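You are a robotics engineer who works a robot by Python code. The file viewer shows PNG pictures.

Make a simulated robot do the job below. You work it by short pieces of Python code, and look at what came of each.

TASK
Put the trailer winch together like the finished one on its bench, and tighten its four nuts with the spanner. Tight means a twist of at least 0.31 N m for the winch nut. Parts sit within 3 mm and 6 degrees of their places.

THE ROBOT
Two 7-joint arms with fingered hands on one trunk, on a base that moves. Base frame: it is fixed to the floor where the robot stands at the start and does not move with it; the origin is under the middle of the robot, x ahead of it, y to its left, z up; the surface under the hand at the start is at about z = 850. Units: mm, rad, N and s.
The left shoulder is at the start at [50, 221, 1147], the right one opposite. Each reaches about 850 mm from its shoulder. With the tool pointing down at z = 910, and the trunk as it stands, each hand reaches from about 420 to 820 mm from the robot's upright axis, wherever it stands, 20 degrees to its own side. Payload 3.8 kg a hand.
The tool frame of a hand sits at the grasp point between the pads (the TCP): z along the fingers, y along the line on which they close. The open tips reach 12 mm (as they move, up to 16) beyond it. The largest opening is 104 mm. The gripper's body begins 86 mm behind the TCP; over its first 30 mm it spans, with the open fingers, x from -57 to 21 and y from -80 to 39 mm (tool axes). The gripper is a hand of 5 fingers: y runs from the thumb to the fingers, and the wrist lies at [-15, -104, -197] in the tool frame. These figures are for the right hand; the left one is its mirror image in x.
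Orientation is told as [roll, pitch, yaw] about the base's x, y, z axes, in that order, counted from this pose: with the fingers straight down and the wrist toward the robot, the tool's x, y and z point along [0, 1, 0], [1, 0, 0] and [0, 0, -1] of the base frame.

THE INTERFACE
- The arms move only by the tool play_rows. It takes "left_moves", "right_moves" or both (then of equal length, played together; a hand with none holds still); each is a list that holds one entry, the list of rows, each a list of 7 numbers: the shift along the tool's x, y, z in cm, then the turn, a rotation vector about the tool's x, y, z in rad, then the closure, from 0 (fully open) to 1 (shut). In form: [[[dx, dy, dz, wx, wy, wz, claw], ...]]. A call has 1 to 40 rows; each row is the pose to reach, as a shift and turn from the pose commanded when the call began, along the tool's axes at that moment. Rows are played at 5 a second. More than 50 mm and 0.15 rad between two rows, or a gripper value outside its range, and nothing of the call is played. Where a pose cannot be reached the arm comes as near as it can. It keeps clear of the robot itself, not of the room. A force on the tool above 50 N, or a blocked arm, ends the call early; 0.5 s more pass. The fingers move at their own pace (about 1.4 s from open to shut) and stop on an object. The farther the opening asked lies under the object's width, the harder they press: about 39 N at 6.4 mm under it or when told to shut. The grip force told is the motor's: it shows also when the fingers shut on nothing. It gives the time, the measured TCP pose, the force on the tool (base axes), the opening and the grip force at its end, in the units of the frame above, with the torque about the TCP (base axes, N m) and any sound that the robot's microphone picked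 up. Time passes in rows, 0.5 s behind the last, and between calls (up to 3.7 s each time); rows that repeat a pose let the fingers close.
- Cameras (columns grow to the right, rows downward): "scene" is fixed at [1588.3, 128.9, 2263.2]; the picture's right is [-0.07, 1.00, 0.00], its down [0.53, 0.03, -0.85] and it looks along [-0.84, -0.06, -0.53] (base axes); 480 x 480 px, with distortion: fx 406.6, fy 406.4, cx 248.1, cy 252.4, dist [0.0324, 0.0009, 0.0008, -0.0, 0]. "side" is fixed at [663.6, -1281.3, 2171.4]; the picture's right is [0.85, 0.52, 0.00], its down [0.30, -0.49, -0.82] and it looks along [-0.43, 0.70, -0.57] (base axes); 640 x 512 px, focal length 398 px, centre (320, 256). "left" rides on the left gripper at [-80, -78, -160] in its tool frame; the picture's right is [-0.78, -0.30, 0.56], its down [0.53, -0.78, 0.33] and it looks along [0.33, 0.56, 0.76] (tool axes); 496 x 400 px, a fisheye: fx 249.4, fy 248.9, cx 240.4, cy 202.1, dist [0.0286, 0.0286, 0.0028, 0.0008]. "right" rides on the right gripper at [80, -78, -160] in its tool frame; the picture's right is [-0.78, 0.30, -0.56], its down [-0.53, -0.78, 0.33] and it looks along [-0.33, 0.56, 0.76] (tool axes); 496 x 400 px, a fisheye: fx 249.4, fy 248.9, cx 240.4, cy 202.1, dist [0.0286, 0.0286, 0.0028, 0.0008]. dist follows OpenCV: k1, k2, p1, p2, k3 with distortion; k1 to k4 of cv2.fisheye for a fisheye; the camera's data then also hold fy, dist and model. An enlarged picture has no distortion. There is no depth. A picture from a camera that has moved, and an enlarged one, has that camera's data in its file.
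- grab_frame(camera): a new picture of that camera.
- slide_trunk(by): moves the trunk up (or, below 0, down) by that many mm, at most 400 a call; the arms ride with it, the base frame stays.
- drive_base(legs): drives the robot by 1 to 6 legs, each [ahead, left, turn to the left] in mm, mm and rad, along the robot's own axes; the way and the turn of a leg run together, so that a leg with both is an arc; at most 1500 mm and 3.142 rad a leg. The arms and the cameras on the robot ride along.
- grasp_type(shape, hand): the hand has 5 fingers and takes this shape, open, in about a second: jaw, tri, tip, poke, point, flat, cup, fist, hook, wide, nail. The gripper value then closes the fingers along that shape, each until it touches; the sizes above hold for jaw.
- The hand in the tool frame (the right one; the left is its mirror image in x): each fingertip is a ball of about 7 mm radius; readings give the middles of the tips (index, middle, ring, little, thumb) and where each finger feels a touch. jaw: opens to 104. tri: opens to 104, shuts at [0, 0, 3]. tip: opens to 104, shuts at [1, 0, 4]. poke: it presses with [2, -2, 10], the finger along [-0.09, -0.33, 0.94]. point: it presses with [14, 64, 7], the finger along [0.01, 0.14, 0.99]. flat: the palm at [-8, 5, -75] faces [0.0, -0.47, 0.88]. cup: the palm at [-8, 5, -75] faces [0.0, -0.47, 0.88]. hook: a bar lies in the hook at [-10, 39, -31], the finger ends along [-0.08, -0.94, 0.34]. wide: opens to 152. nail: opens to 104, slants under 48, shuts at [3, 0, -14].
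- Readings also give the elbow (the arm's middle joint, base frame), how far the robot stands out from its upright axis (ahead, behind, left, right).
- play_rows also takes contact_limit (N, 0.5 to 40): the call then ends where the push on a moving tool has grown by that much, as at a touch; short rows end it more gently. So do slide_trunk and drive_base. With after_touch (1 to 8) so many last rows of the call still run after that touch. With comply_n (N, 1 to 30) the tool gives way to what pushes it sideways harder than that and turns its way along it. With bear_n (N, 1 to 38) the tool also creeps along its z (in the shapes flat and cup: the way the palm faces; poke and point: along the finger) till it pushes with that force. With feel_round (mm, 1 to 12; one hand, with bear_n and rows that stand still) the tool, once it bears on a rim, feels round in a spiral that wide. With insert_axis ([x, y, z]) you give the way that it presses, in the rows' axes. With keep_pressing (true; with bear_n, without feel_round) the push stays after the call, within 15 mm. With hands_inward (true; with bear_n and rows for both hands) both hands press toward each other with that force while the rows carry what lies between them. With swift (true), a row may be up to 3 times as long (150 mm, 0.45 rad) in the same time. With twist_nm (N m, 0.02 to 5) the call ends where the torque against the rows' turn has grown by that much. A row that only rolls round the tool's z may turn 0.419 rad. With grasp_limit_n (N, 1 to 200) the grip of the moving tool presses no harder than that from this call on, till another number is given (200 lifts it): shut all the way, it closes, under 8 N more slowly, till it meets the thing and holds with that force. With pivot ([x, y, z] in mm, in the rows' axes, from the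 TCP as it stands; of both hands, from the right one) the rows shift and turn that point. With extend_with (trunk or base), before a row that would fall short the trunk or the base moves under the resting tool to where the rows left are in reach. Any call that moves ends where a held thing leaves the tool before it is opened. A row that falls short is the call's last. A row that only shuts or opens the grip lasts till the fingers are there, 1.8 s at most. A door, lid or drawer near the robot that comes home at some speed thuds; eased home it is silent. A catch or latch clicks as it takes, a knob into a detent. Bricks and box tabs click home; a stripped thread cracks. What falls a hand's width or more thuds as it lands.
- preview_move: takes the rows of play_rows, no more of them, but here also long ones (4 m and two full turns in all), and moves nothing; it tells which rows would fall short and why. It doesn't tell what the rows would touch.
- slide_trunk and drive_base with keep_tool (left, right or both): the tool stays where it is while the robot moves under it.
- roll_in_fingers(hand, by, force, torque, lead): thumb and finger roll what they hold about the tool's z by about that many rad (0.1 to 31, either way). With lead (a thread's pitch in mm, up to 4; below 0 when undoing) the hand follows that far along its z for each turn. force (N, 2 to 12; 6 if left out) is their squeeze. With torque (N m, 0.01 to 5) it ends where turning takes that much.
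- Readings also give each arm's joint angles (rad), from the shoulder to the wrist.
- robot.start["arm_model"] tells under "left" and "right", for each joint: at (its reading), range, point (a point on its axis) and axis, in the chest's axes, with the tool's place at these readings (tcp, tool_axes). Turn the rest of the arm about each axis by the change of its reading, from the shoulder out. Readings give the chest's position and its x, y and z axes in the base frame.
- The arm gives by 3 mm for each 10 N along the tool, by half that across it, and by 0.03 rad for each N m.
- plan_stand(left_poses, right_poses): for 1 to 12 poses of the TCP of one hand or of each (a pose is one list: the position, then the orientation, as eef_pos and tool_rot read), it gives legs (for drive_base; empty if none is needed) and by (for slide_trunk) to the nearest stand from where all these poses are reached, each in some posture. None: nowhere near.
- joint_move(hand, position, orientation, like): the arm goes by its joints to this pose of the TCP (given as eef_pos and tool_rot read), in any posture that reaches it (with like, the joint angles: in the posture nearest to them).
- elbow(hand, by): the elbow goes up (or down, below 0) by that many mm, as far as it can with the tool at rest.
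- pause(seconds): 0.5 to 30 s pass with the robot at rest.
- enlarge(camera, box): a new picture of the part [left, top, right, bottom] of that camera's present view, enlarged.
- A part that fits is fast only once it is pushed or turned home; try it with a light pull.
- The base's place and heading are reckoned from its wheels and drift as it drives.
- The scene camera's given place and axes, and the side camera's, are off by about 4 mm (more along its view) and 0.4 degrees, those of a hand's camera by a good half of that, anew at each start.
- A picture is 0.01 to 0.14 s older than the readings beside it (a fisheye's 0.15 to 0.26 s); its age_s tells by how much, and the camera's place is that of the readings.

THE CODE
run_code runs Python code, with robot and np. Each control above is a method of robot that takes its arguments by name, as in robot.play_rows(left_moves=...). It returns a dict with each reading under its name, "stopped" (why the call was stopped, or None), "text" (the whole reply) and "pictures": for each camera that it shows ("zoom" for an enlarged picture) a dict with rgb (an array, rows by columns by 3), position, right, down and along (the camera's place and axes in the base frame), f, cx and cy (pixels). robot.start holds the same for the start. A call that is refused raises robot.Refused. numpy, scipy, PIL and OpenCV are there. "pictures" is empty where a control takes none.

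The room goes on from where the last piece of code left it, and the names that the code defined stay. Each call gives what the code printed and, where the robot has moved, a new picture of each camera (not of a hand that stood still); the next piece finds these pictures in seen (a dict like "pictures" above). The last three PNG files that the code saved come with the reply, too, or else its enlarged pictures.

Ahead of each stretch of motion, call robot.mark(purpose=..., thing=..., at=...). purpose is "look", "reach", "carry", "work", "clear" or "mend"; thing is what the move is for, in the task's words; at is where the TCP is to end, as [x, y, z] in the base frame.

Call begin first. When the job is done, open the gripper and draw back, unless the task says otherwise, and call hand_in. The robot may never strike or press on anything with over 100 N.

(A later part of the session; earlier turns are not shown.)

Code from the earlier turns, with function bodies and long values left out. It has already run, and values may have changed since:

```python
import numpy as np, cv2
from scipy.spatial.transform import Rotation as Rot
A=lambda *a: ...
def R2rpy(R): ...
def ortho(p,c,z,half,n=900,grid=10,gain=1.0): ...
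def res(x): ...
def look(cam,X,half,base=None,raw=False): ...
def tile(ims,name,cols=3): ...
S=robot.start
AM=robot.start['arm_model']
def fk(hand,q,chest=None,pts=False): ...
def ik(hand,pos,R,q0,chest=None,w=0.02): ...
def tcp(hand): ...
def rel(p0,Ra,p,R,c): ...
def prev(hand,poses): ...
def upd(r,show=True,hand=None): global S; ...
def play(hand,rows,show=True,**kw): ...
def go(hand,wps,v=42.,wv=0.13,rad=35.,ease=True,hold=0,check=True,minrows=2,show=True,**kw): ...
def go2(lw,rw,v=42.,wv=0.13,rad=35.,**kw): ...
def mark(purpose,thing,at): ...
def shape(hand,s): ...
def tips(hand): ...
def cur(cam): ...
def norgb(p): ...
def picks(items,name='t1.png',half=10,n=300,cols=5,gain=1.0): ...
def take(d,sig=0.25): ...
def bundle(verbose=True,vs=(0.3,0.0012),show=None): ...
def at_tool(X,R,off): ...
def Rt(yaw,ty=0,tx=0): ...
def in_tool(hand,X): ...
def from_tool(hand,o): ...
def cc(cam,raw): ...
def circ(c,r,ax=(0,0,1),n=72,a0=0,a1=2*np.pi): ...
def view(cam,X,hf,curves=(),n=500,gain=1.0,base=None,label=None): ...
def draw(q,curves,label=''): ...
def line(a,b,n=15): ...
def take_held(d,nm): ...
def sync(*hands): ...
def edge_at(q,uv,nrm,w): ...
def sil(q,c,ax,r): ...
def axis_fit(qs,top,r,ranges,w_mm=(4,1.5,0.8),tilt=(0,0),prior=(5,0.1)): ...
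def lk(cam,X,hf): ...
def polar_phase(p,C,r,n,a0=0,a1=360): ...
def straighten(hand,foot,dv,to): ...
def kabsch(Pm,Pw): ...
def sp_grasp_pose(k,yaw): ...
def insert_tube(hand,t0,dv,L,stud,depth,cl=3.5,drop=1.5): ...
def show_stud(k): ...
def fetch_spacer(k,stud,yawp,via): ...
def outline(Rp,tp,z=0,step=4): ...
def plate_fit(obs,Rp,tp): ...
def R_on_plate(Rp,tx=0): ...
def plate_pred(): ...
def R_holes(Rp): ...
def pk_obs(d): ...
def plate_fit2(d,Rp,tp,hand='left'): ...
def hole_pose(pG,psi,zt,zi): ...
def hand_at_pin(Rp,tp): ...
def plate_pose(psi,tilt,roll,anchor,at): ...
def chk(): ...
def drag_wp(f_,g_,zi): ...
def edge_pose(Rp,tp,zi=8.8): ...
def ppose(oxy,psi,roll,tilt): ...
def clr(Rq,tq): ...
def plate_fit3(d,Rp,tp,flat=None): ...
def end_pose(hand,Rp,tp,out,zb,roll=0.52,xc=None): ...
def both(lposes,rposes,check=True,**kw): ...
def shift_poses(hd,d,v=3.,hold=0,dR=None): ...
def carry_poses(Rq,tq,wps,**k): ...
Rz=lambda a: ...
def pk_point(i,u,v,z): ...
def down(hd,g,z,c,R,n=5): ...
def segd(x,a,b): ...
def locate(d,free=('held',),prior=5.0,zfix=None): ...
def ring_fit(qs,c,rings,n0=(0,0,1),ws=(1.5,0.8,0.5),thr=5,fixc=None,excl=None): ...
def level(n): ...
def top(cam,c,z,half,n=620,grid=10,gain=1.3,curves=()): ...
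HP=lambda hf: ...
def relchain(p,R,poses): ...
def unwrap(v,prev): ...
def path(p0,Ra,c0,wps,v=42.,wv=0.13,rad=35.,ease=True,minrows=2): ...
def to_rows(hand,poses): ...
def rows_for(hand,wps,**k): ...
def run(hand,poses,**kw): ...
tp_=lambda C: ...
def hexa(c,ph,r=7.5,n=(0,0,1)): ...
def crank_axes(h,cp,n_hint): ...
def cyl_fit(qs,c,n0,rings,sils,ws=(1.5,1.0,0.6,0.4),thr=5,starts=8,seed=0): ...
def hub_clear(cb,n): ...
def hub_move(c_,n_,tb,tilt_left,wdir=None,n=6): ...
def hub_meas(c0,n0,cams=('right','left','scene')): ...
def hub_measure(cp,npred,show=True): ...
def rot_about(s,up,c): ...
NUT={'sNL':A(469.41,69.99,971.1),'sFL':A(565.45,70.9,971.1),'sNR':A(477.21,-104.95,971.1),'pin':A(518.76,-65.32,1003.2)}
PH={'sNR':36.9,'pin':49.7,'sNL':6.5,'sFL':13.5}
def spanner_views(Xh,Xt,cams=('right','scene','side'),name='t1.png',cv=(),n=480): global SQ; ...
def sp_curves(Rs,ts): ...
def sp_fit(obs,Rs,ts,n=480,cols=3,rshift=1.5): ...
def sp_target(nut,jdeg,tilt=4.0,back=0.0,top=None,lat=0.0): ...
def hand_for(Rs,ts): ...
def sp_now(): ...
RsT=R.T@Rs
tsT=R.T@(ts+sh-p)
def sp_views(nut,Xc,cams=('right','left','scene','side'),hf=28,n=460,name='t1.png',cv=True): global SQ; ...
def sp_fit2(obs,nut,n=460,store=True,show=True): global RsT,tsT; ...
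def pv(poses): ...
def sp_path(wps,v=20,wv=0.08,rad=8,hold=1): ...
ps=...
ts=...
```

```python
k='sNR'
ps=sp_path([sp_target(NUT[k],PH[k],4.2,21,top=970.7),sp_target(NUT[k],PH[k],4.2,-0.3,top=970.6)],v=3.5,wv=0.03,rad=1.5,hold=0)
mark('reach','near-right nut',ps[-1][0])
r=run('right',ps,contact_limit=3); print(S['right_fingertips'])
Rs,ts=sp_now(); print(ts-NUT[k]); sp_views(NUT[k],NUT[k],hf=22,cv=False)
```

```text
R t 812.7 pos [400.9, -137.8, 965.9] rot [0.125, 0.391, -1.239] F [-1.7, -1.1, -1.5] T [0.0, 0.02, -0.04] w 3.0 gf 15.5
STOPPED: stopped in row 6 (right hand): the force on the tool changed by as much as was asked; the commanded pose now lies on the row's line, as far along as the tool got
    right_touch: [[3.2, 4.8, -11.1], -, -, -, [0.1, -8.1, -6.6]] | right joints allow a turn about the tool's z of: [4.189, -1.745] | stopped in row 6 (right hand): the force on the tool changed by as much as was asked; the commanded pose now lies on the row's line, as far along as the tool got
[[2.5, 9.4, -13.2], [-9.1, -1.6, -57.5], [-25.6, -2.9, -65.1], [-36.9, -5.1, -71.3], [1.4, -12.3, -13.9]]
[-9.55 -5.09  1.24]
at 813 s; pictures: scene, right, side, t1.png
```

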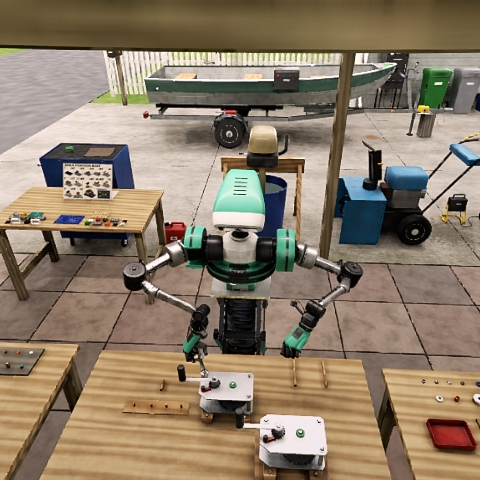

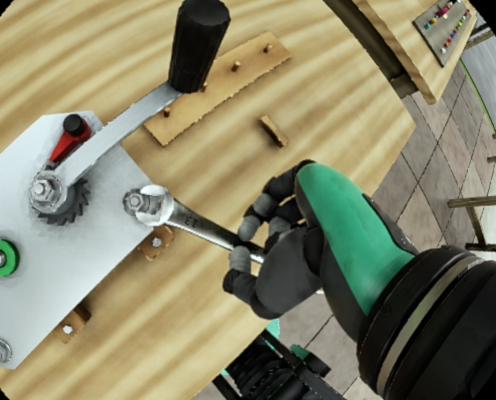

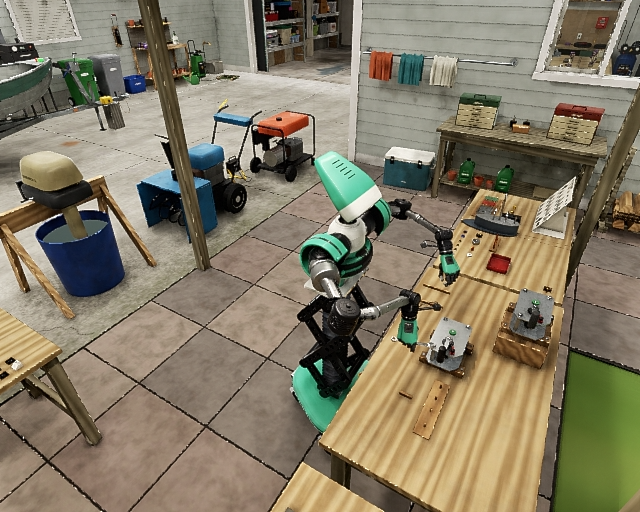

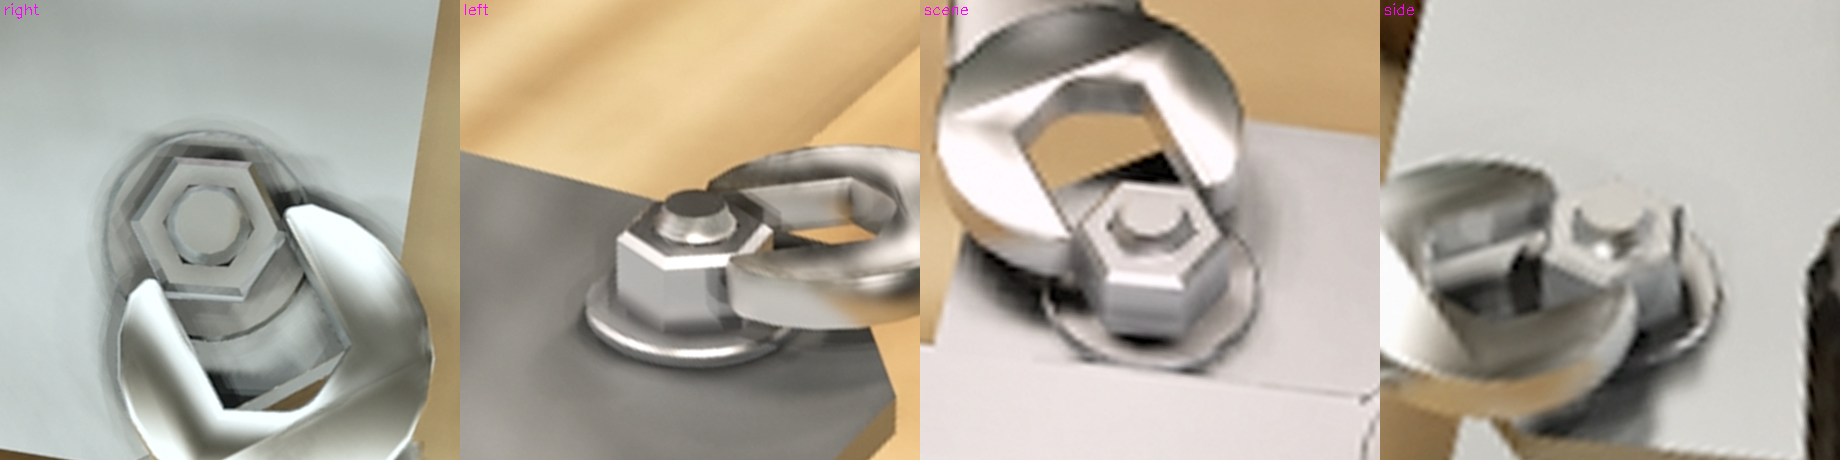

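```python
p,R=tcp('right'); a=np.radians(PH[k]); jd=A(np.cos(a),np.sin(a),0)
mark('reach','near-right nut',p+12.3*jd)
r=go('right',[(p+12.3*jd,None,None)],v=2.2,contact_limit=6,hold=2); print(S['right_fingertips'])
Rs,ts=sp_now(); print(ts-NUT[k]); sp_views(NUT[k],NUT[k],hf=22,cv=False)
```

```text
R t 814.2 pos [401.6, -138.7, 965.3] rot [0.126, 0.391, -1.239] F [-2.0, -1.4, 0.8] T [-0.01, -0.02, -0.04] w 3.2 gf 15.4
STOPPED: stopped in row 5 (right hand): the force on the tool changed by as much as was asked; the commanded pose now lies on the row's line, as far along as the tool got
    right_touch: [[2.8, 4.8, -11.3], -, -, -, [-0.2, -7.7, -7.0]] | right joints allow a turn about the tool's z of: [4.189, -1.745] | stopped in row 5 (right hand): the force on the tool changed by as much as was asked; the commanded pose now lies on the row's line, as far along as the tool got
[[2.5, 9.4, -13.2], [-9.1, -1.6, -57.5], [-25.6, -2.9, -65.1], [-36.9, -5.1, -71.3], [1.4, -12.3, -15.2]]
[-8.84 -6.02  0.7 ]
at 814 s; pictures: scene, side, t1.png
```

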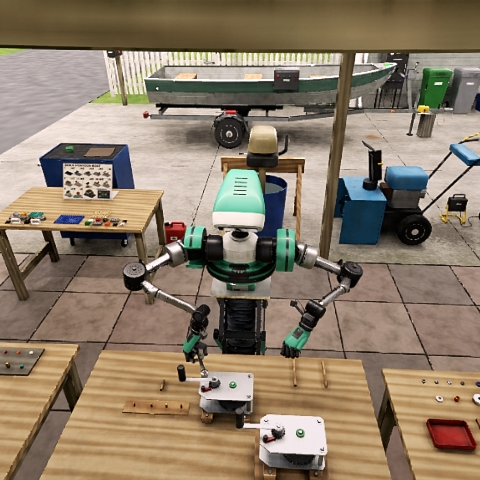

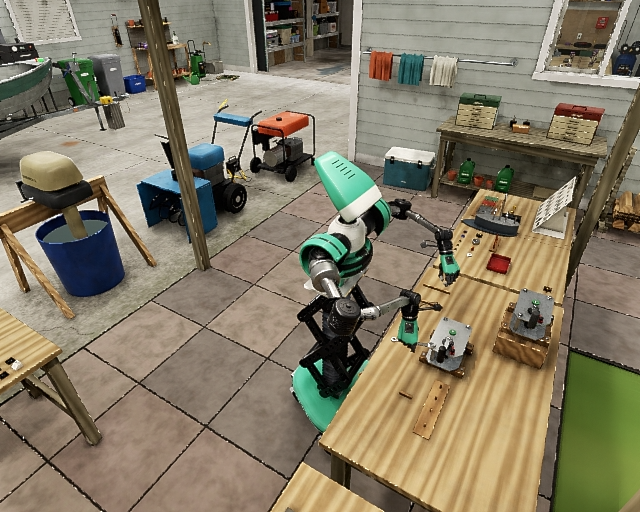

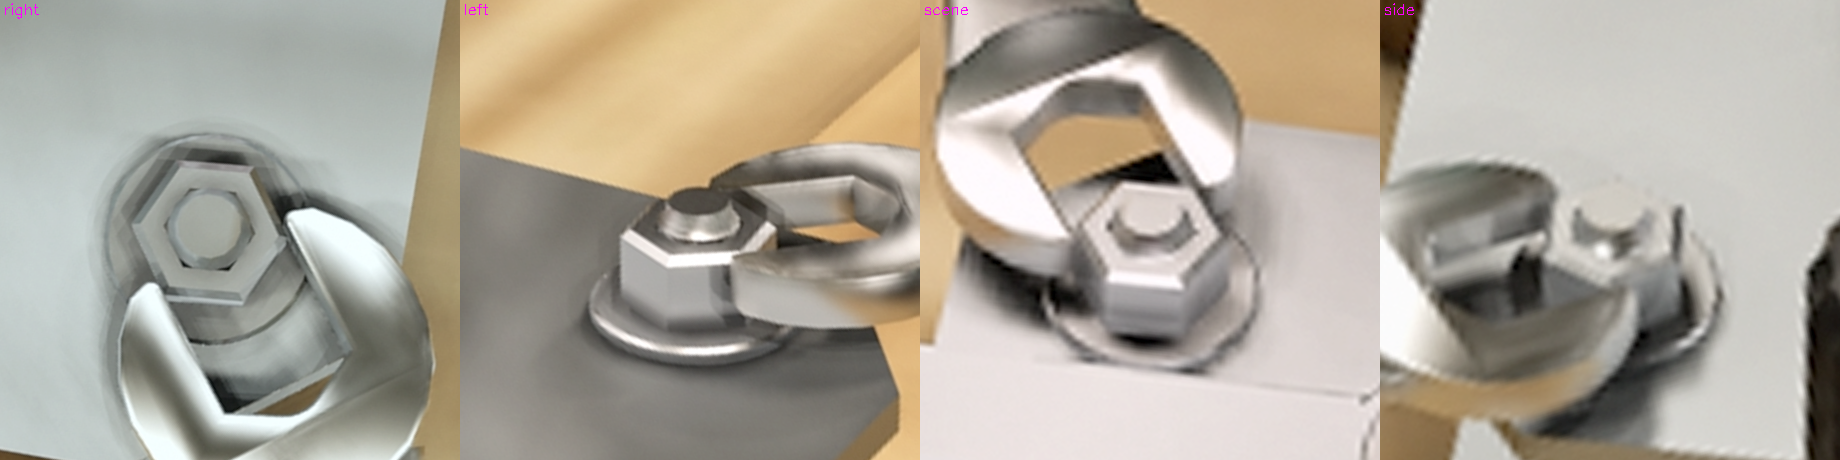

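```python
a=np.radians(PH[k]); jd=A(np.cos(a),np.sin(a),0)
im=top('right',(NUT[k]-3.5*jd)[:2],970.3,11,n=900,grid=0,gain=1.0)
im2,q=view('scene',NUT[k]-4*jd-[0,0,2],11,[],n=900,gain=1.0)
tile([im,im2],'t1.png',2); print(cur('right')['position'])
```

```text
[ 455.5 -110.9 1151.6]
at 814 s; pictures: t1.png
```

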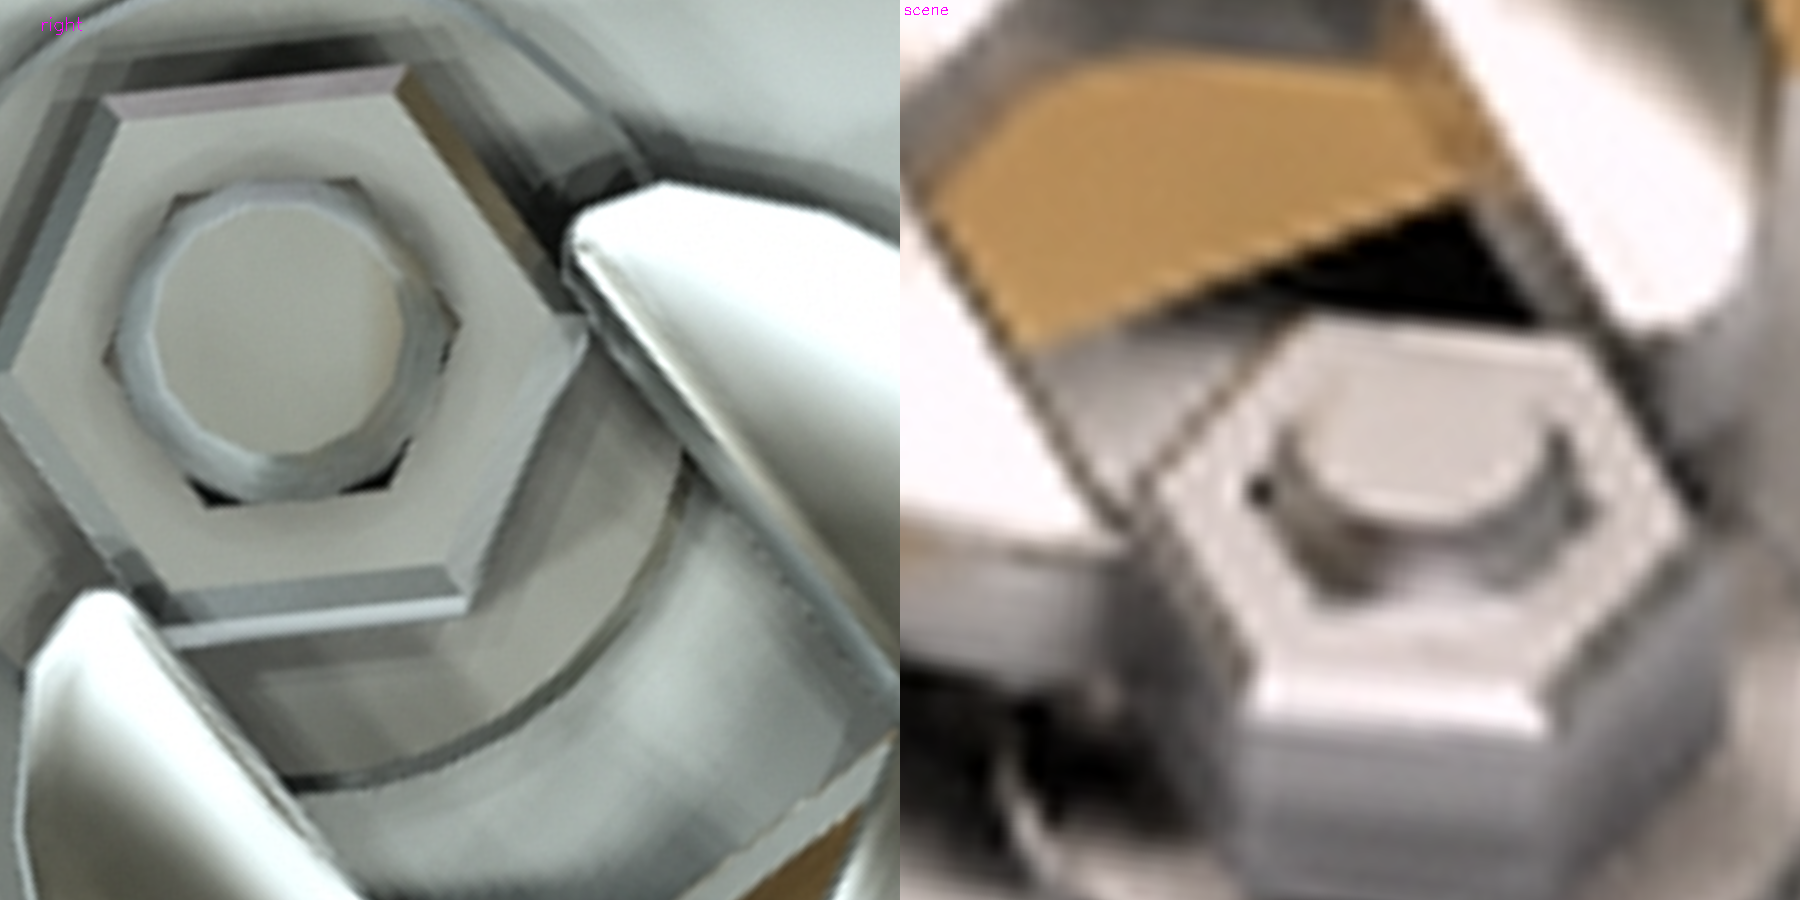

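```python
p,R=tcp('right'); jl=A(-jd[1],jd[0],0); cJ=NUT[k]-12.3*jd
def about(c,deg,d): 
    L=Rot.from_euler('z',deg,degrees=True).as_matrix(); return (c+L@(p-c)+d,L@R,1.0)
cT=NUT[k]-2.5*jd
ps=[about(cT,-1,-2.5*jd),about(cT,-2.5,-4.5*jd+0.6*jl),about(cT,-3,-4.5*jd+1.1*jl)]+[about(cT,-3,s*jd+1.1*jl) for s in (-3,-1.5,0,1.5,3)]+[about(cT,-2.5,5*jd+0.8*jl),about(cT,-2,7.5*jd+0.5*jl),about(cT,-1.5,10*jd+0.3*jl),about(cT,-1,11.5*jd+0.2*jl),about(cT,-1,12.2*jd+0.2*jl)]
mark('mend','near-right nut',ps[-1][0])
r=run('right',ps,contact_limit=9); print(S['right_fingertips'])
Rs,ts=sp_now(); print(ts-NUT[k]); sp_views(NUT[k],NUT[k],hf=18,cv=False)
```

```text
R t 815.9 pos [397.8, -133.9, 966.3] rot [0.127, 0.393, -1.293] F [0.2, 0.1, 0.5] T [0.02, 0.01, -0.02] w 0.0 gf 10.4
STOPPED: stopped in row 6 (right hand): the held thing left the tool; the commanded pose is now the measured one
    right joints allow a turn about the tool's z of: [4.014, -1.92] | stopped in row 6 (right hand): the held thing left the tool; the commanded pose is now the measured one
[[4.2, 6.1, -12.0], [-9.2, -3.8, -47.8], [-25.0, -7.0, -55.3], [-34.9, -8.2, -62.0], [2.5, -6.4, -15.2]]
[-11.24  -4.9    1.78]
at 816 s; pictures: scene, right, side, t1.png
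```

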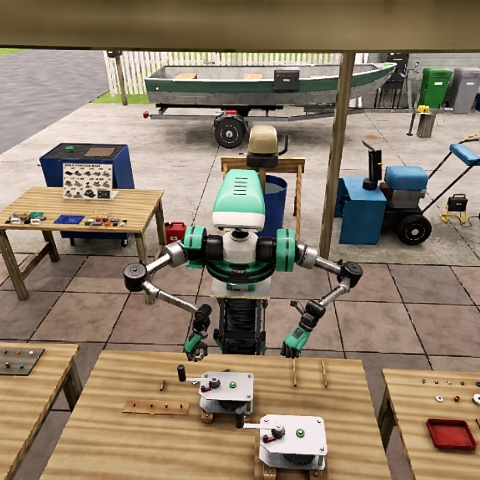

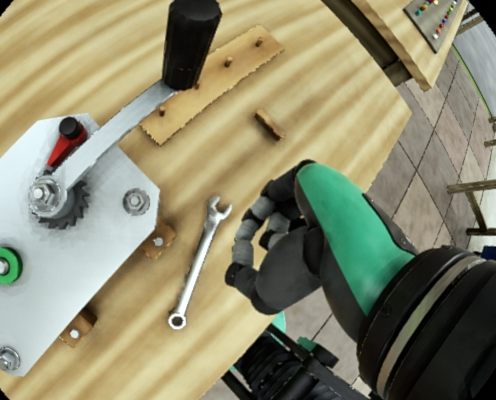

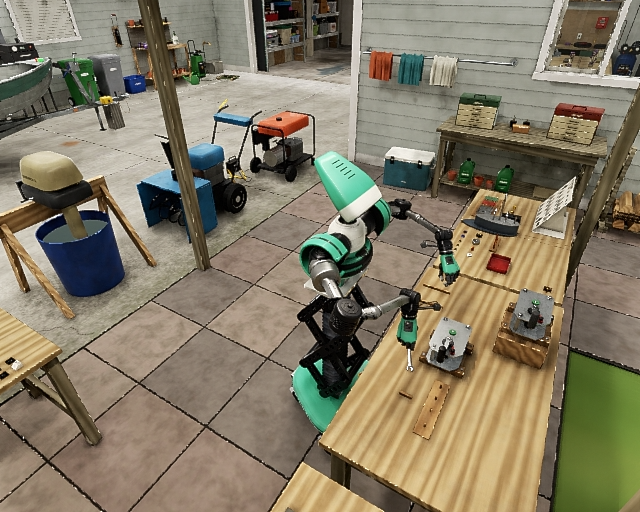

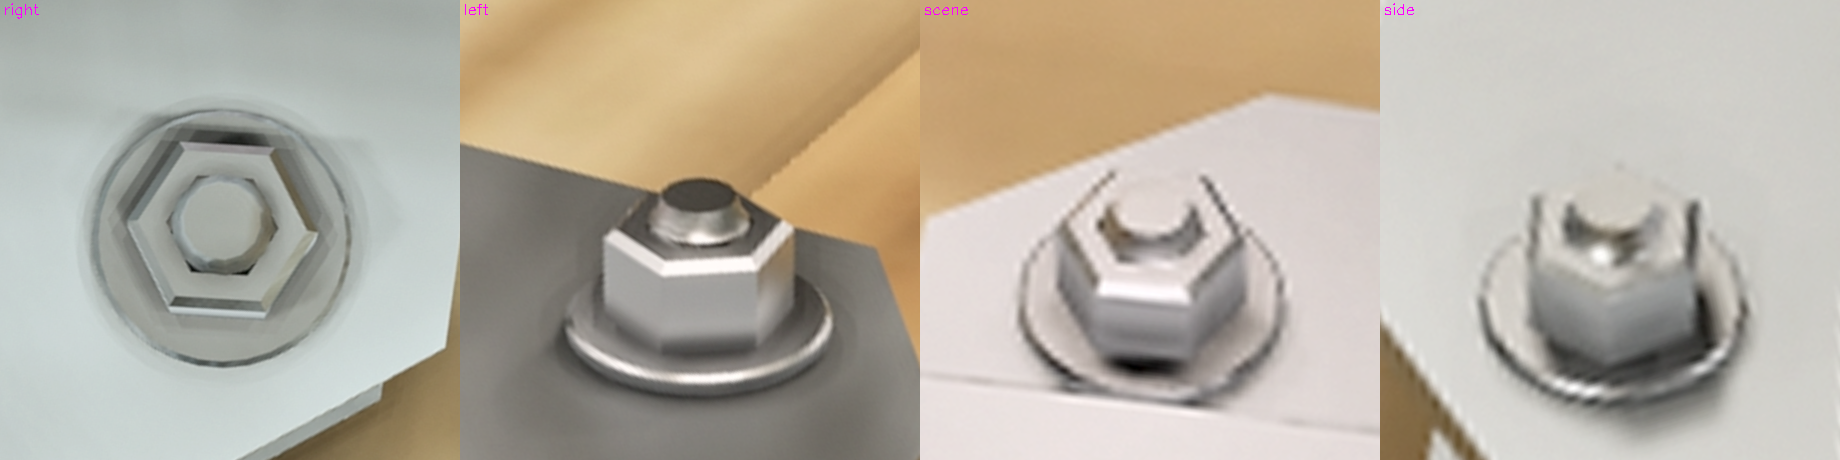

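```python
raw=look('right',A(375,-100,853),135,None,raw=True)
im=ortho(cc('right',raw),(380,-100),854,125,900,10,1.2)
raw2=look('left',A(375,-100,853),135,None,raw=True)
im2=ortho(cc('left',raw2),(380,-100),854,125,900,10,1.2)
tile([im,im2],'t1.png',2)
```

```text
at 816 s; pictures: t1.png
```

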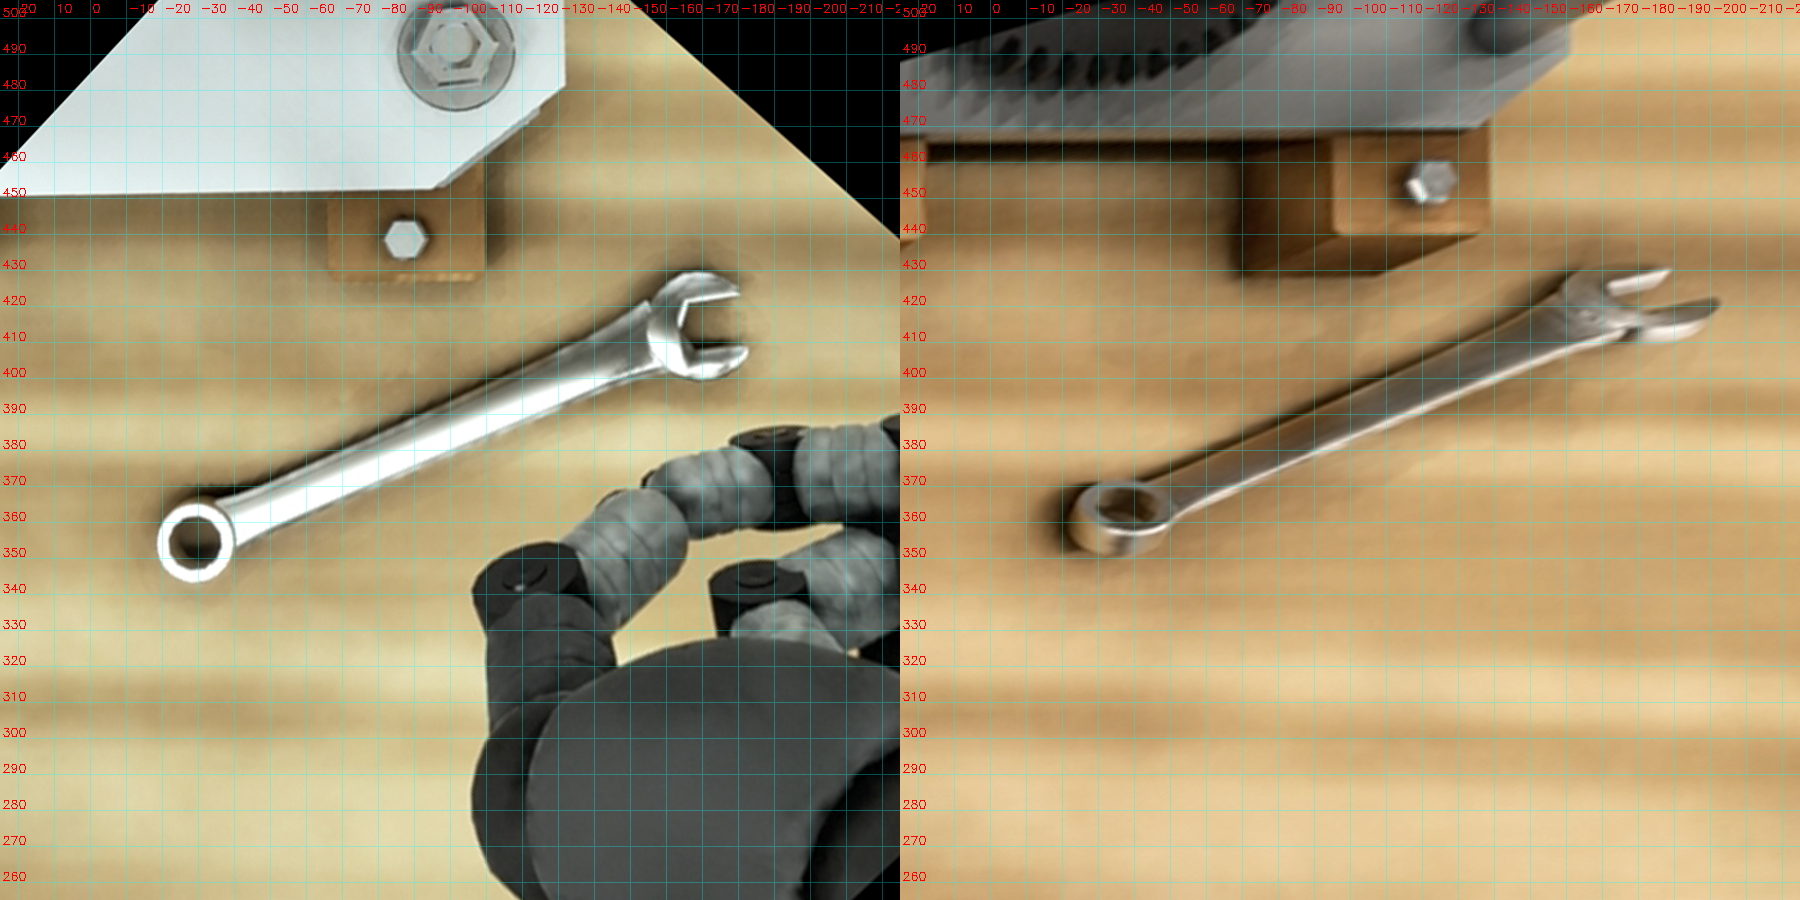

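```python
print(np.array(AM['right']['range']).round(2).tolist()); print(S['right_joint angles'],S['chest position'])
def Rsup(edeg,tilt=0.,roll=0.):
    a=np.radians(edeg); e=A(np.cos(a),np.sin(a),0); y=A(0,0,-1.); R=np.c_[e,y,np.cross(e,y)]
    return R@Rot.from_euler('ZX',[np.radians(tilt),np.radians(roll)]).as_matrix()
def sup_pose(nut,phi,L=117,tilt=0.):
    R=Rsup(phi+180,tilt); return nut-[0,0,3.2]-L*R[:,0]-3.5*R[:,2],R
rng=np.random.default_rng(0); rg=A(AM['right']['range'])
def best_ik(p,R,n=14,q0=None,chest=None):
    out=[]
    for i in range(n):
        q=q0 if (i==0 and q0 is not None) else rg[:,0]+rng.uniform(0.15,0.85,7)*(rg[:,1]-rg[:,0])
        s=ik('right',p,R,A(q),chest,w=0.002)
        if s[1]<2 and s[2]<0.02: out.append((s[3].min(),s[0]))
    out.sort(key=lambda t:-t[0]); return out
tests=[('edge e0',A(228,-150,853),Rsup(0)),('edge e-30',A(228,-100,853),Rsup(-30)),('back',A(228,-490,853),Rsup(0))]
for k,phis in [('sNR',(172,130)),('pin',(185,145)),('sNL',(201,141,100)),('sFL',(118,88,60))]:
    for ph in phis: tests.append((k+str(ph),)+sup_pose(NUT[k],ph))
for nm,p,R in tests:
    o=best_ik(p,R,8)
    print(nm,p.round(0),[(round(m,2),q.round(1).tolist(),fk('right',q,pts=True)[2][3].round(0).tolist()) for m,q in o[:1]+o[-1:]])
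```

```text
[[-1.15, 2.97], [-0.4, 2.57], [-2.57, 2.57], [0.03, 2.51], [-2.86, 2.86], [-2.01, 2.01], [-3.0, 3.0]]
[1.527, 0.845, -1.791, 2.096, -1.981, 1.524, -0.48] [-21.8, 0.3, 1281.7]
edge e0 [ 228. -150.  853.] [(np.float64(0.56), [-0.2, 1.3, -0.7, 1.9, -1.0, 0.7, -1.9], [18.0, -496.0, 1178.0]), (np.float64(0.0), [1.4, -0.3, 2.6, 1.9, -1.2, -1.6, -0.3], [296.0, -156.0, 1212.0])]
edge e-30 [ 228. -100.  853.] [(np.float64(0.33), [-0.6, 1.1, -0.5, 2.2, -2.1, 0.2, -0.8], [-56.0, -471.0, 1146.0]), (np.float64(0.09), [2.9, 1.9, 2.2, 2.2, 2.4, 0.1, 1.2], [2.0, -491.0, 1166.0])]
back [ 228. -490.  853.] [(np.float64(0.38), [0.1, 1.2, -0.6, 0.7, -0.8, 1.6, -2.5], [46.0, -486.0, 1158.0]), (np.float64(0.09), [1.0, 0.6, 2.3, 0.7, -1.5, -1.9, -0.0], [188.0, -413.0, 1138.0])]
sNR172 [361. -92. 968.] [(np.float64(0.45), [0.6, 1.3, -1.2, 2.1, -1.2, 0.6, -1.2], [91.0, -491.0, 1192.0]), (np.float64(0.11), [-1.0, 2.4, 0.2, 2.1, -2.3, -0.4, 0.4], [221.0, -419.0, 1357.0])]
sNR130 [399. -18. 968.] [(np.float64(0.24), [0.9, 1.0, -1.6, 2.3, 0.0, -0.8, -2.0], [164.0, -443.0, 1155.0]), (np.float64(0.0), [1.8, 0.6, -2.6, 2.3, 2.9, 0.9, 2.1], [275.0, -360.0, 1307.0])]
pin185 [ 403.  -79. 1000.] [(np.float64(0.7), [0.5, 1.0, -0.8, 1.8, 1.9, -1.1, 1.9], [124.0, -448.0, 1128.0]), (np.float64(0.05), [-1.0, 2.5, 0.3, 1.8, -2.7, -0.7, 0.8], [244.0, -385.0, 1371.0])]
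pin145 [ 421.   -1. 1000.] [(np.float64(0.31), [0.2, 0.7, -0.7, 2.2, -2.4, 0.9, -0.1], [82.0, -400.0, 1057.0]), (np.float64(0.01), [1.9, 0.6, -2.6, 2.2, 2.8, 0.4, 2.1], [257.0, -380.0, 1340.0])]
sNL201 [361.  25. 968.] [(np.float64(0.81), [0.9, 0.8, -1.3, 1.7, -1.2, 1.1, -1.4], [199.0, -402.0, 1137.0]), (np.float64(0.8), [0.7, 0.7, -1.0, 1.7, 1.8, -1.2, 1.8], [176.0, -386.0, 1097.0])]
sNL141 [376. 141. 968.] [(np.float64(0.47), [1.0, 0.5, -1.7, 2.0, 0.1, -0.9, -2.0], [245.0, -327.0, 1128.0]), (np.float64(0.23), [-0.3, -0.2, -0.6, 2.0, 0.1, -1.0, 2.7], [-43.0, -155.0, 1001.0])]
sNL100 [446. 185. 968.] [(np.float64(0.3), [0.8, -0.1, -1.5, 1.5, -0.1, -1.4, -1.7], [222.0, -163.0, 1077.0]), (np.float64(0.16), [1.4, -0.2, -2.1, 1.5, -2.7, 1.3, 2.0], [289.0, -125.0, 1223.0])]
sFL118 [507. 173. 968.] [(np.float64(0.52), [1.0, 0.1, -1.6, 1.5, 0.1, -1.0, -1.9], [260.0, -227.0, 1116.0]), (np.float64(0.02), [0.3, -0.2, -0.8, 1.5, 2.8, 1.0, 0.4], [100.0, -138.0, 1011.0])]
sFL88 [566. 188. 968.] [(np.float64(0.02), [1.1, -0.4, -1.6, 0.8, 0.1, -1.2, -1.6], [241.0, -84.0, 1147.0]), (np.float64(0.0), [1.2, -0.4, -1.8, 0.8, -2.7, 1.2, 1.7], [255.0, -80.0, 1180.0])]
sFL60 [621. 174. 968.] []
at 816 s; pictures: none, as the robot has not moved
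```

```python
raw=look('right',A(375,-100,853),135,None,raw=True)
im=ortho(cc('right',raw),(380,-100),855,125,900,10,1.2)
raw2=look('left',A(375,-100,853),135,None,raw=True)
im2=ortho(cc('left',raw2),(380,-100),855,125,900,10,1.2)
tile([im,im2],'t1.png',2)
```

```text
at 816 s; pictures: t1.png
```

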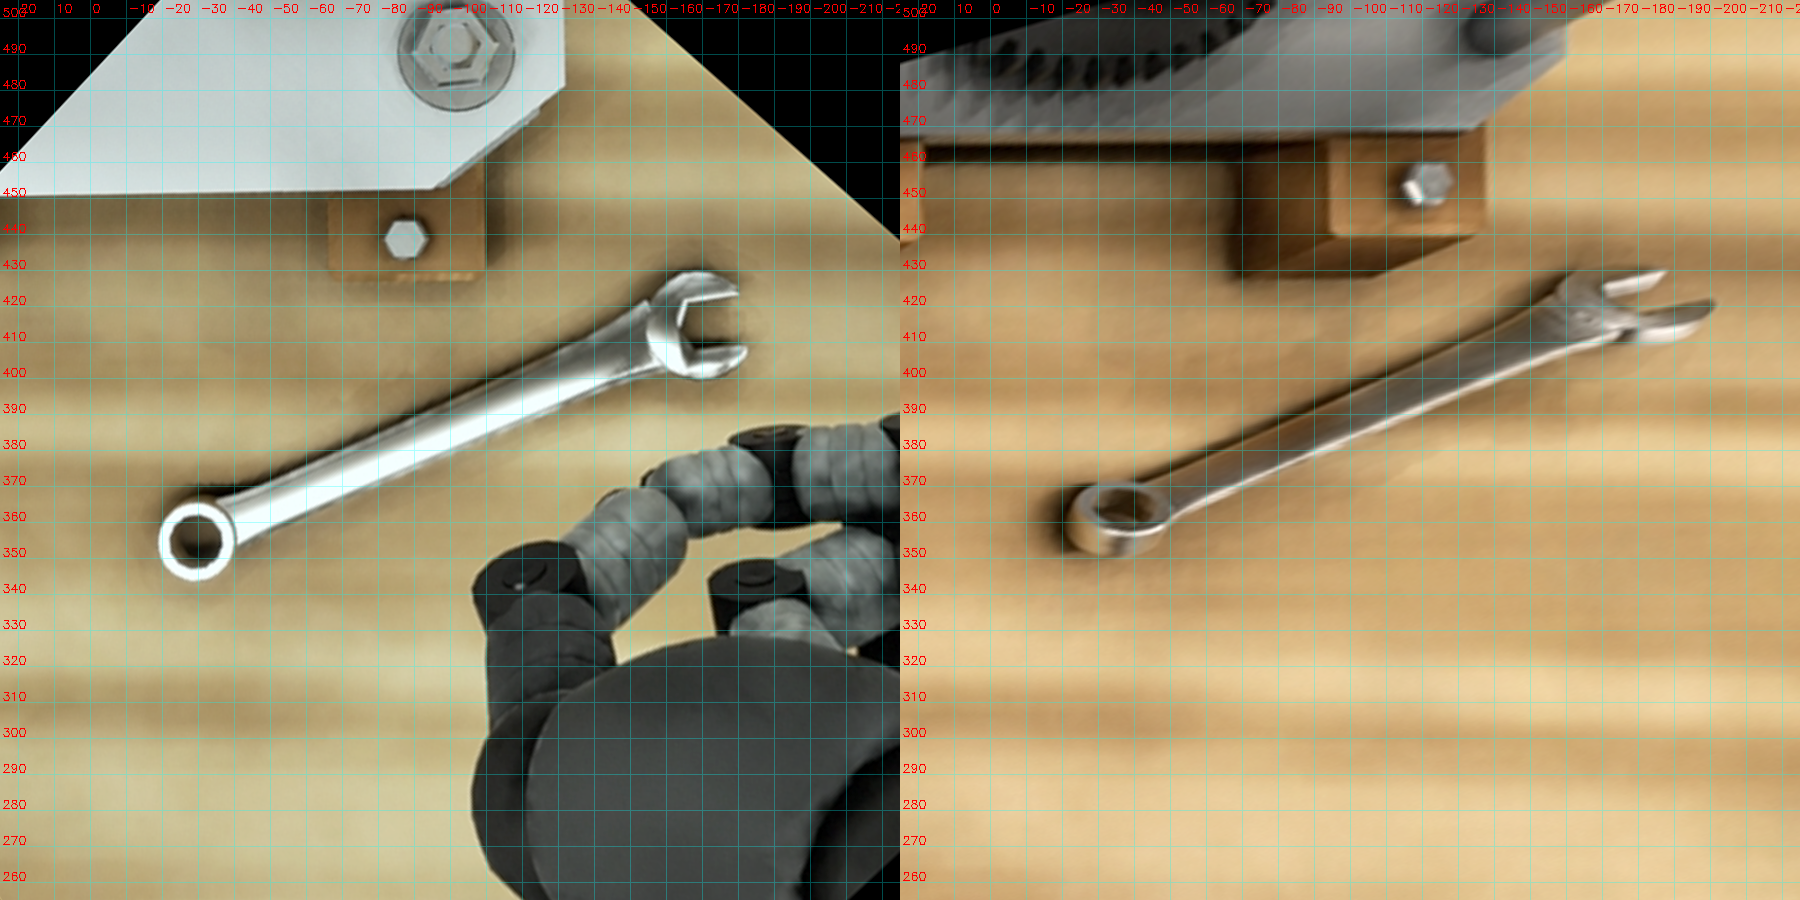

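```python
src=open('geo.py').read()
i=src.find('CT={}')
ims=[]
for cam,X,hf in [('scene',(430,-40,900),230),('side',(430,-40,900),230),('scene',(387,-101,853),100),('side',(387,-101,853),100)]:
    im,q=view(cam,X,hf,[],n=600,gain=1.2); ims.append(im)
tile(ims,'t1.png',2)
a=cur('right'); b=cur('left'); tile([a['rgb'],b['rgb']],'t2.png',2)
print(S['text'] if 'text' in S else '')
print({k:v for k,v in S.items() if k not in('text','pictures','arm_model')})
```

```text
time: 815.9
left_eef_pos: [401.3, 233.5, 1019.3]
left_tool_rot: [0.004, 0.002, -0.825]
left_wrist_force: [-1.0, -0.2, 0.7]
left_wrist_torque: [0.02, 0.02, 0.0]
left_gripper_width: 13.7
left_gripper_force: 0.0
left_shape: nail
left_fingertips: [[-3.0, 13.5, -12.8], [8.7, -4.1, -46.3], [25.4, -7.1, -55.3], [35.6, -8.0, -62.3], [-2.7, -14.7, -14.9]]
left_joint angles: [0.213, 1.267, -0.278, 2.173, 1.389, -1.035, -0.195]
left_elbow: [65.3, 496.0, 1194.6]
right_eef_pos: [397.8, -133.9, 966.3]
right_tool_rot: [0.127, 0.393, -1.293]
right_wrist_force: [0.2, 0.1, 0.5]
right_wrist_torque: [0.02, 0.01, -0.02]
right_gripper_width: 0.0
right_gripper_force: 10.4
right_shape: nail
right_fingertips: [[4.2, 6.1, -12.0], [-9.2, -3.8, -47.8], [-25.0, -7.0, -55.3], [-34.9, -8.2, -62.0], [2.5, -6.4, -15.2]]
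right_joint angles: [1.527, 0.845, -1.791, 2.096, -1.981, 1.524, -0.48]
right_elbow: [232.6, -418.5, 1259.2]
right joints allow a turn about the tool's z of: [4.014, -1.92]
trunk travel left (down, up): [-353.0, 104.0]
robot x, y, heading: [-2.0, -3.8, -0.0]
stands out: [462.0, 316.0, 574.0, 486.0]
chest position: [-21.8, 0.3, 1281.7]
chest axes: [[0.9996, 0.0, -0.03], [0.0, 1.0, 0.0001], [0.03, -0.0001, 0.9996]]
stopped in row 6 (right hand): the held thing left the tool; the commanded pose is now the measured one
{'stopped': 'stopped in row 6 (right hand): the held thing left the tool; the commanded pose is now the measured one', 'time': 815.9, 'left_eef_pos': [401.3, 233.5, 1019.3], 'left_tool_rot': [0.004, 0.002, -0.825], 'left_wrist_force': [-1.0, -0.2, 0.7], 'left_wrist_torque': [0.02, 0.02, 0.0], 'left_gripper_width': 13.7, 'left_gripper_force': 0.0, 'left_shape': 'nail', 'left_fingertips': [[-3.0, 13.5, -12.8], [8.7, -4.1, -46.3], [25.4, -7.1, -55.3], [35.6, -8.0, -62.3], [-2.7, -14.7, -14.9]], 'left_joint angles': [0.213, 1.267, -0.278, 2.173, 1.389, -1.035, -0.195], 'left_elbow': [65.3, 496.0, 1194.6], 'right_eef_pos': [397.8, -133.9, 966.3], 'right_tool_rot': [0.127, 0.393, -1.293], 'right_wrist_force': [0.2, 0.1, 0.5], 'right_wrist_torque': [0.02, 0.01, -0.02], 'right_gripper_width': 0.0, 'right_gripper_force': 10.4, 'right_shape': 'nail', 'right_fingertips': [[4.2, 6.1, -12.0], [-9.2, -3.8, -47.8], [-25.0, -7.0, -55.3], [-34.9, -8.2, -62.0], [2.5, -6.4, -15.2]], 'right_joint angles': [1.527, 0.845, -1.791, 2.096, -1.981, 1.524, -0.48], 'right_elbow': [232.6, -418.5, 1259.2], 'trunk travel left (down, up)': [-353.0, 104.0], 'robot x, y, heading': [-2.0, -3.8, -0.0], 'stands out': [462.0, 316.0, 574.0, 486.0], 'chest position': [-21.8, 0.3, 1281.7], 'chest axes':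 [[0.9996, 0.0, -0.03], [0.0, 1.0, 0.0001], [0.03, -0.0001, 0.9996]], "right joints allow a turn about the tool's z of": [4.014, -1.92], 'left_mean force': [0.5, -0.17, -0.15], 'right_mean force': [-0.19, 0.24, -0.56], 'right_touch': [[2.8, 4.8, -11.3], None, None, None, [-0.2, -7.7, -7.0]], 'stopped in row 7 (right hand)': "the force on the tool changed by as much as was asked; the commanded pose now lies on the row's line, as far along as the tool got", "left joints allow a turn about the tool's z of": [3.142, -1.571], 'left_touch': [[-5.1, 10.4, -6.9], None, None, None, [-0.9, -10.9, -7.1]], 'stopped in row 3 (left hand)': "the force on the tool changed by as much as was asked; the commanded pose now lies on the row's line, as far along as the tool got", 'stopped in row 21 (left hand)': "the force on the tool changed by as much as was asked; the commanded pose now lies on the row's line, as far along as the tool got", 'stopped in row 20 (left hand)': "the force on the tool changed by as much as was asked; the commanded pose now lies on the row's line, as far along as the tool got", 'stopped in row 27 (right hand)': "the force on the tool changed by as much as was asked; the commanded pose now lies on the row's line, as far along as the tool got", 'stopped in row 5 (left hand)': "the force on the tool changed by as much as was asked; the commanded pose now lies on the row's line, as far along as the tool got", 'stopped in row 13 (left hand)': "the force on the tool changed by as much as was asked; the commanded pose now lies on the row's line, as far along as the tool got", 'stopped in row 26 (right hand)': "the force on the tool changed by as much as was asked; the commanded pose now lies on the row's line, as far along as the tool got", 'stopped in row 25 (right hand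)': "the force on the tool changed by as much as was asked; the commanded pose now lies on the row's line, as far along as the tool got", 'stopped in row 8 (right hand)': "the force on the tool changed by as much as was asked; the commanded pose now lies on the row's line, as far along as the tool got", 'stopped in row 7 (left hand)': "the force on the tool changed by as much as was asked; the commanded pose now lies on the row's line, as far along as the tool got", 'stopped in row 9 (left hand)': "the force on the tool changed by as much as was asked; the commanded pose now lies on the row's line, as far along as the tool got", 'stopped in row 6 (left hand)': "the force on the tool changed by as much as was asked; the commanded pose now lies on the row's line, as far along as the tool got", 'stopped in row 10 (left hand)': "the force on the tool changed by as much as was asked; the commanded pose now lies on the row's line, as far along as the tool got", 'stopped in row 11 (left hand)': "the force on the tool changed by as much as was asked; the commanded pose now lies on the row's line, as far along as the tool got", 'stopped in row 4 (left hand)': 'the held thing left the tool; the commanded pose is now the measured one', 'stopped in row 6 (right hand)': 'the held thing left the tool; the commanded pose is now the measured one', 'stopped in row 8 (left hand)': "the force on the tool changed by as much as was asked; the commanded pose now lies on the row's line, as far along as the tool got", 'left_still pressing with': 16, 'fingers rolled': 1.344, 'strokes': 2, 'stopped in row 9 (right hand)': "the force on the tool changed by as much as was asked; the commanded pose now lies on the row's line, as far along as the tool got", 'stopped in row 10 (right hand)': "the force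 on the tool changed by as much as was asked; the commanded pose now lies on the row's line, as far along as the tool got", 'heard': 'snap', 'stopped in row 5 (right hand)': "the force on the tool changed by as much as was asked; the commanded pose now lies on the row's line, as far along as the tool got"}
at 816 s; pictures: t1.png, t2.png
```

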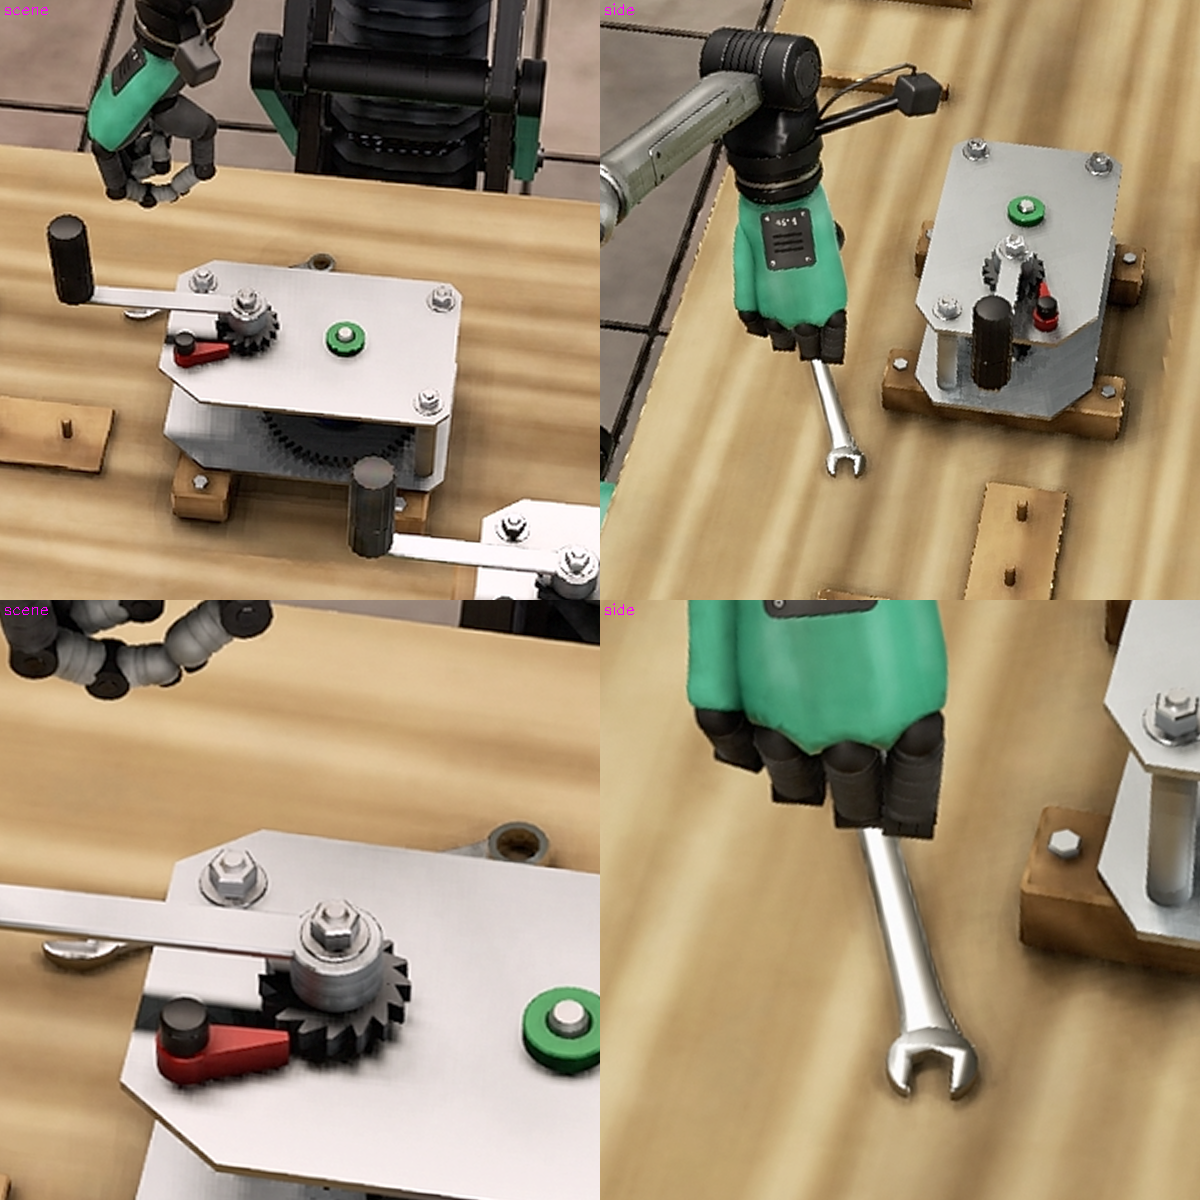

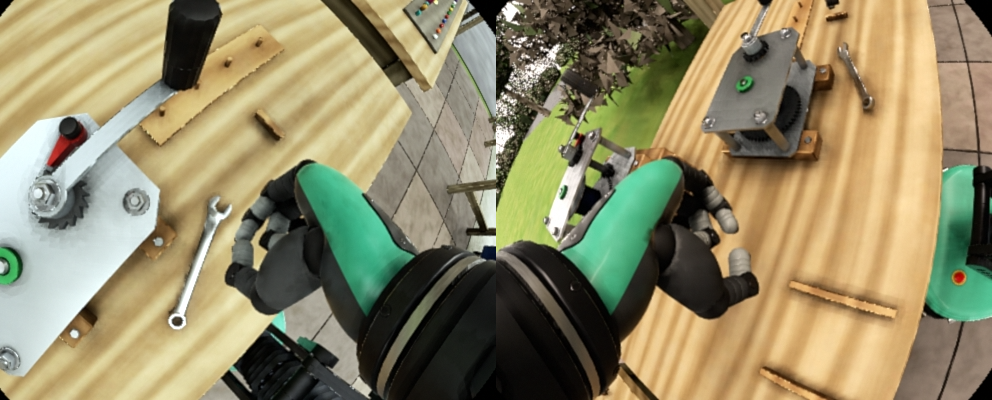

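```python
print(src[i+15600:])
ims=[top(c,(387,-101),855.5,95,n=600,grid=20) for c in ('right','left','side')]
im,q=view('right',(355,-29.5,857),18,[],n=600,gain=1.2); ims.append(im)
tile(ims,'t1.png',2)
```

```text
      for q,k,uv,c in O:
            X=R_@SM[k]+t_; r+=list((proj(q,X)[0]-uv)*np.linalg.norm(X-q['position'])/q['f']/(0.2 if c in('right','left') else 0.3))
        l=R_.T@(p+R@pin-t_)
        return np.r_[r,l[1]/1.2,(l[2]+2.75)/1.2,x[:3]/20,x[3:6]/0.2]
    s=least_squares(f,np.zeros(6),loss='soft_l1'); R_=Rot.from_rotvec(s.x[3:6]).as_matrix()@Rs; t_=ts+s.x[:3]
    Rj=R_@Rot.from_euler('z',JA).as_matrix(); e=np.degrees(Rot.from_matrix(Rj).as_euler('ZYX')); a=np.radians(e[0]); d=t_-nut
    print('jaw dir,tilt,roll',e,'| along %.1f across %.1f top above nut top %.1f'%(d@A(np.cos(a),np.sin(a),0),d@A(-np.sin(a),np.cos(a),0),d[2]),'res',np.abs(s.fun[:2*len(O)]).reshape(-1,2).max(1).round(1),'pinch at',(R_.T@(p+R@pin-t_)).round(1))
    if store: RsT=R.T@R_; tsT=R.T@(t_-p)
    if show:
        ims=[]
        for c in obs:
            q=dict(SQ[c]); q['cx']+=off_[c][0]; q['cy']+=off_[c][1]; ims.append(draw(q,sp_curves(R_,t_)[:2],c))
        tile(ims,'t2.png',len(ims))
    return R_,t_
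at 816 s; pictures: t1.png
```

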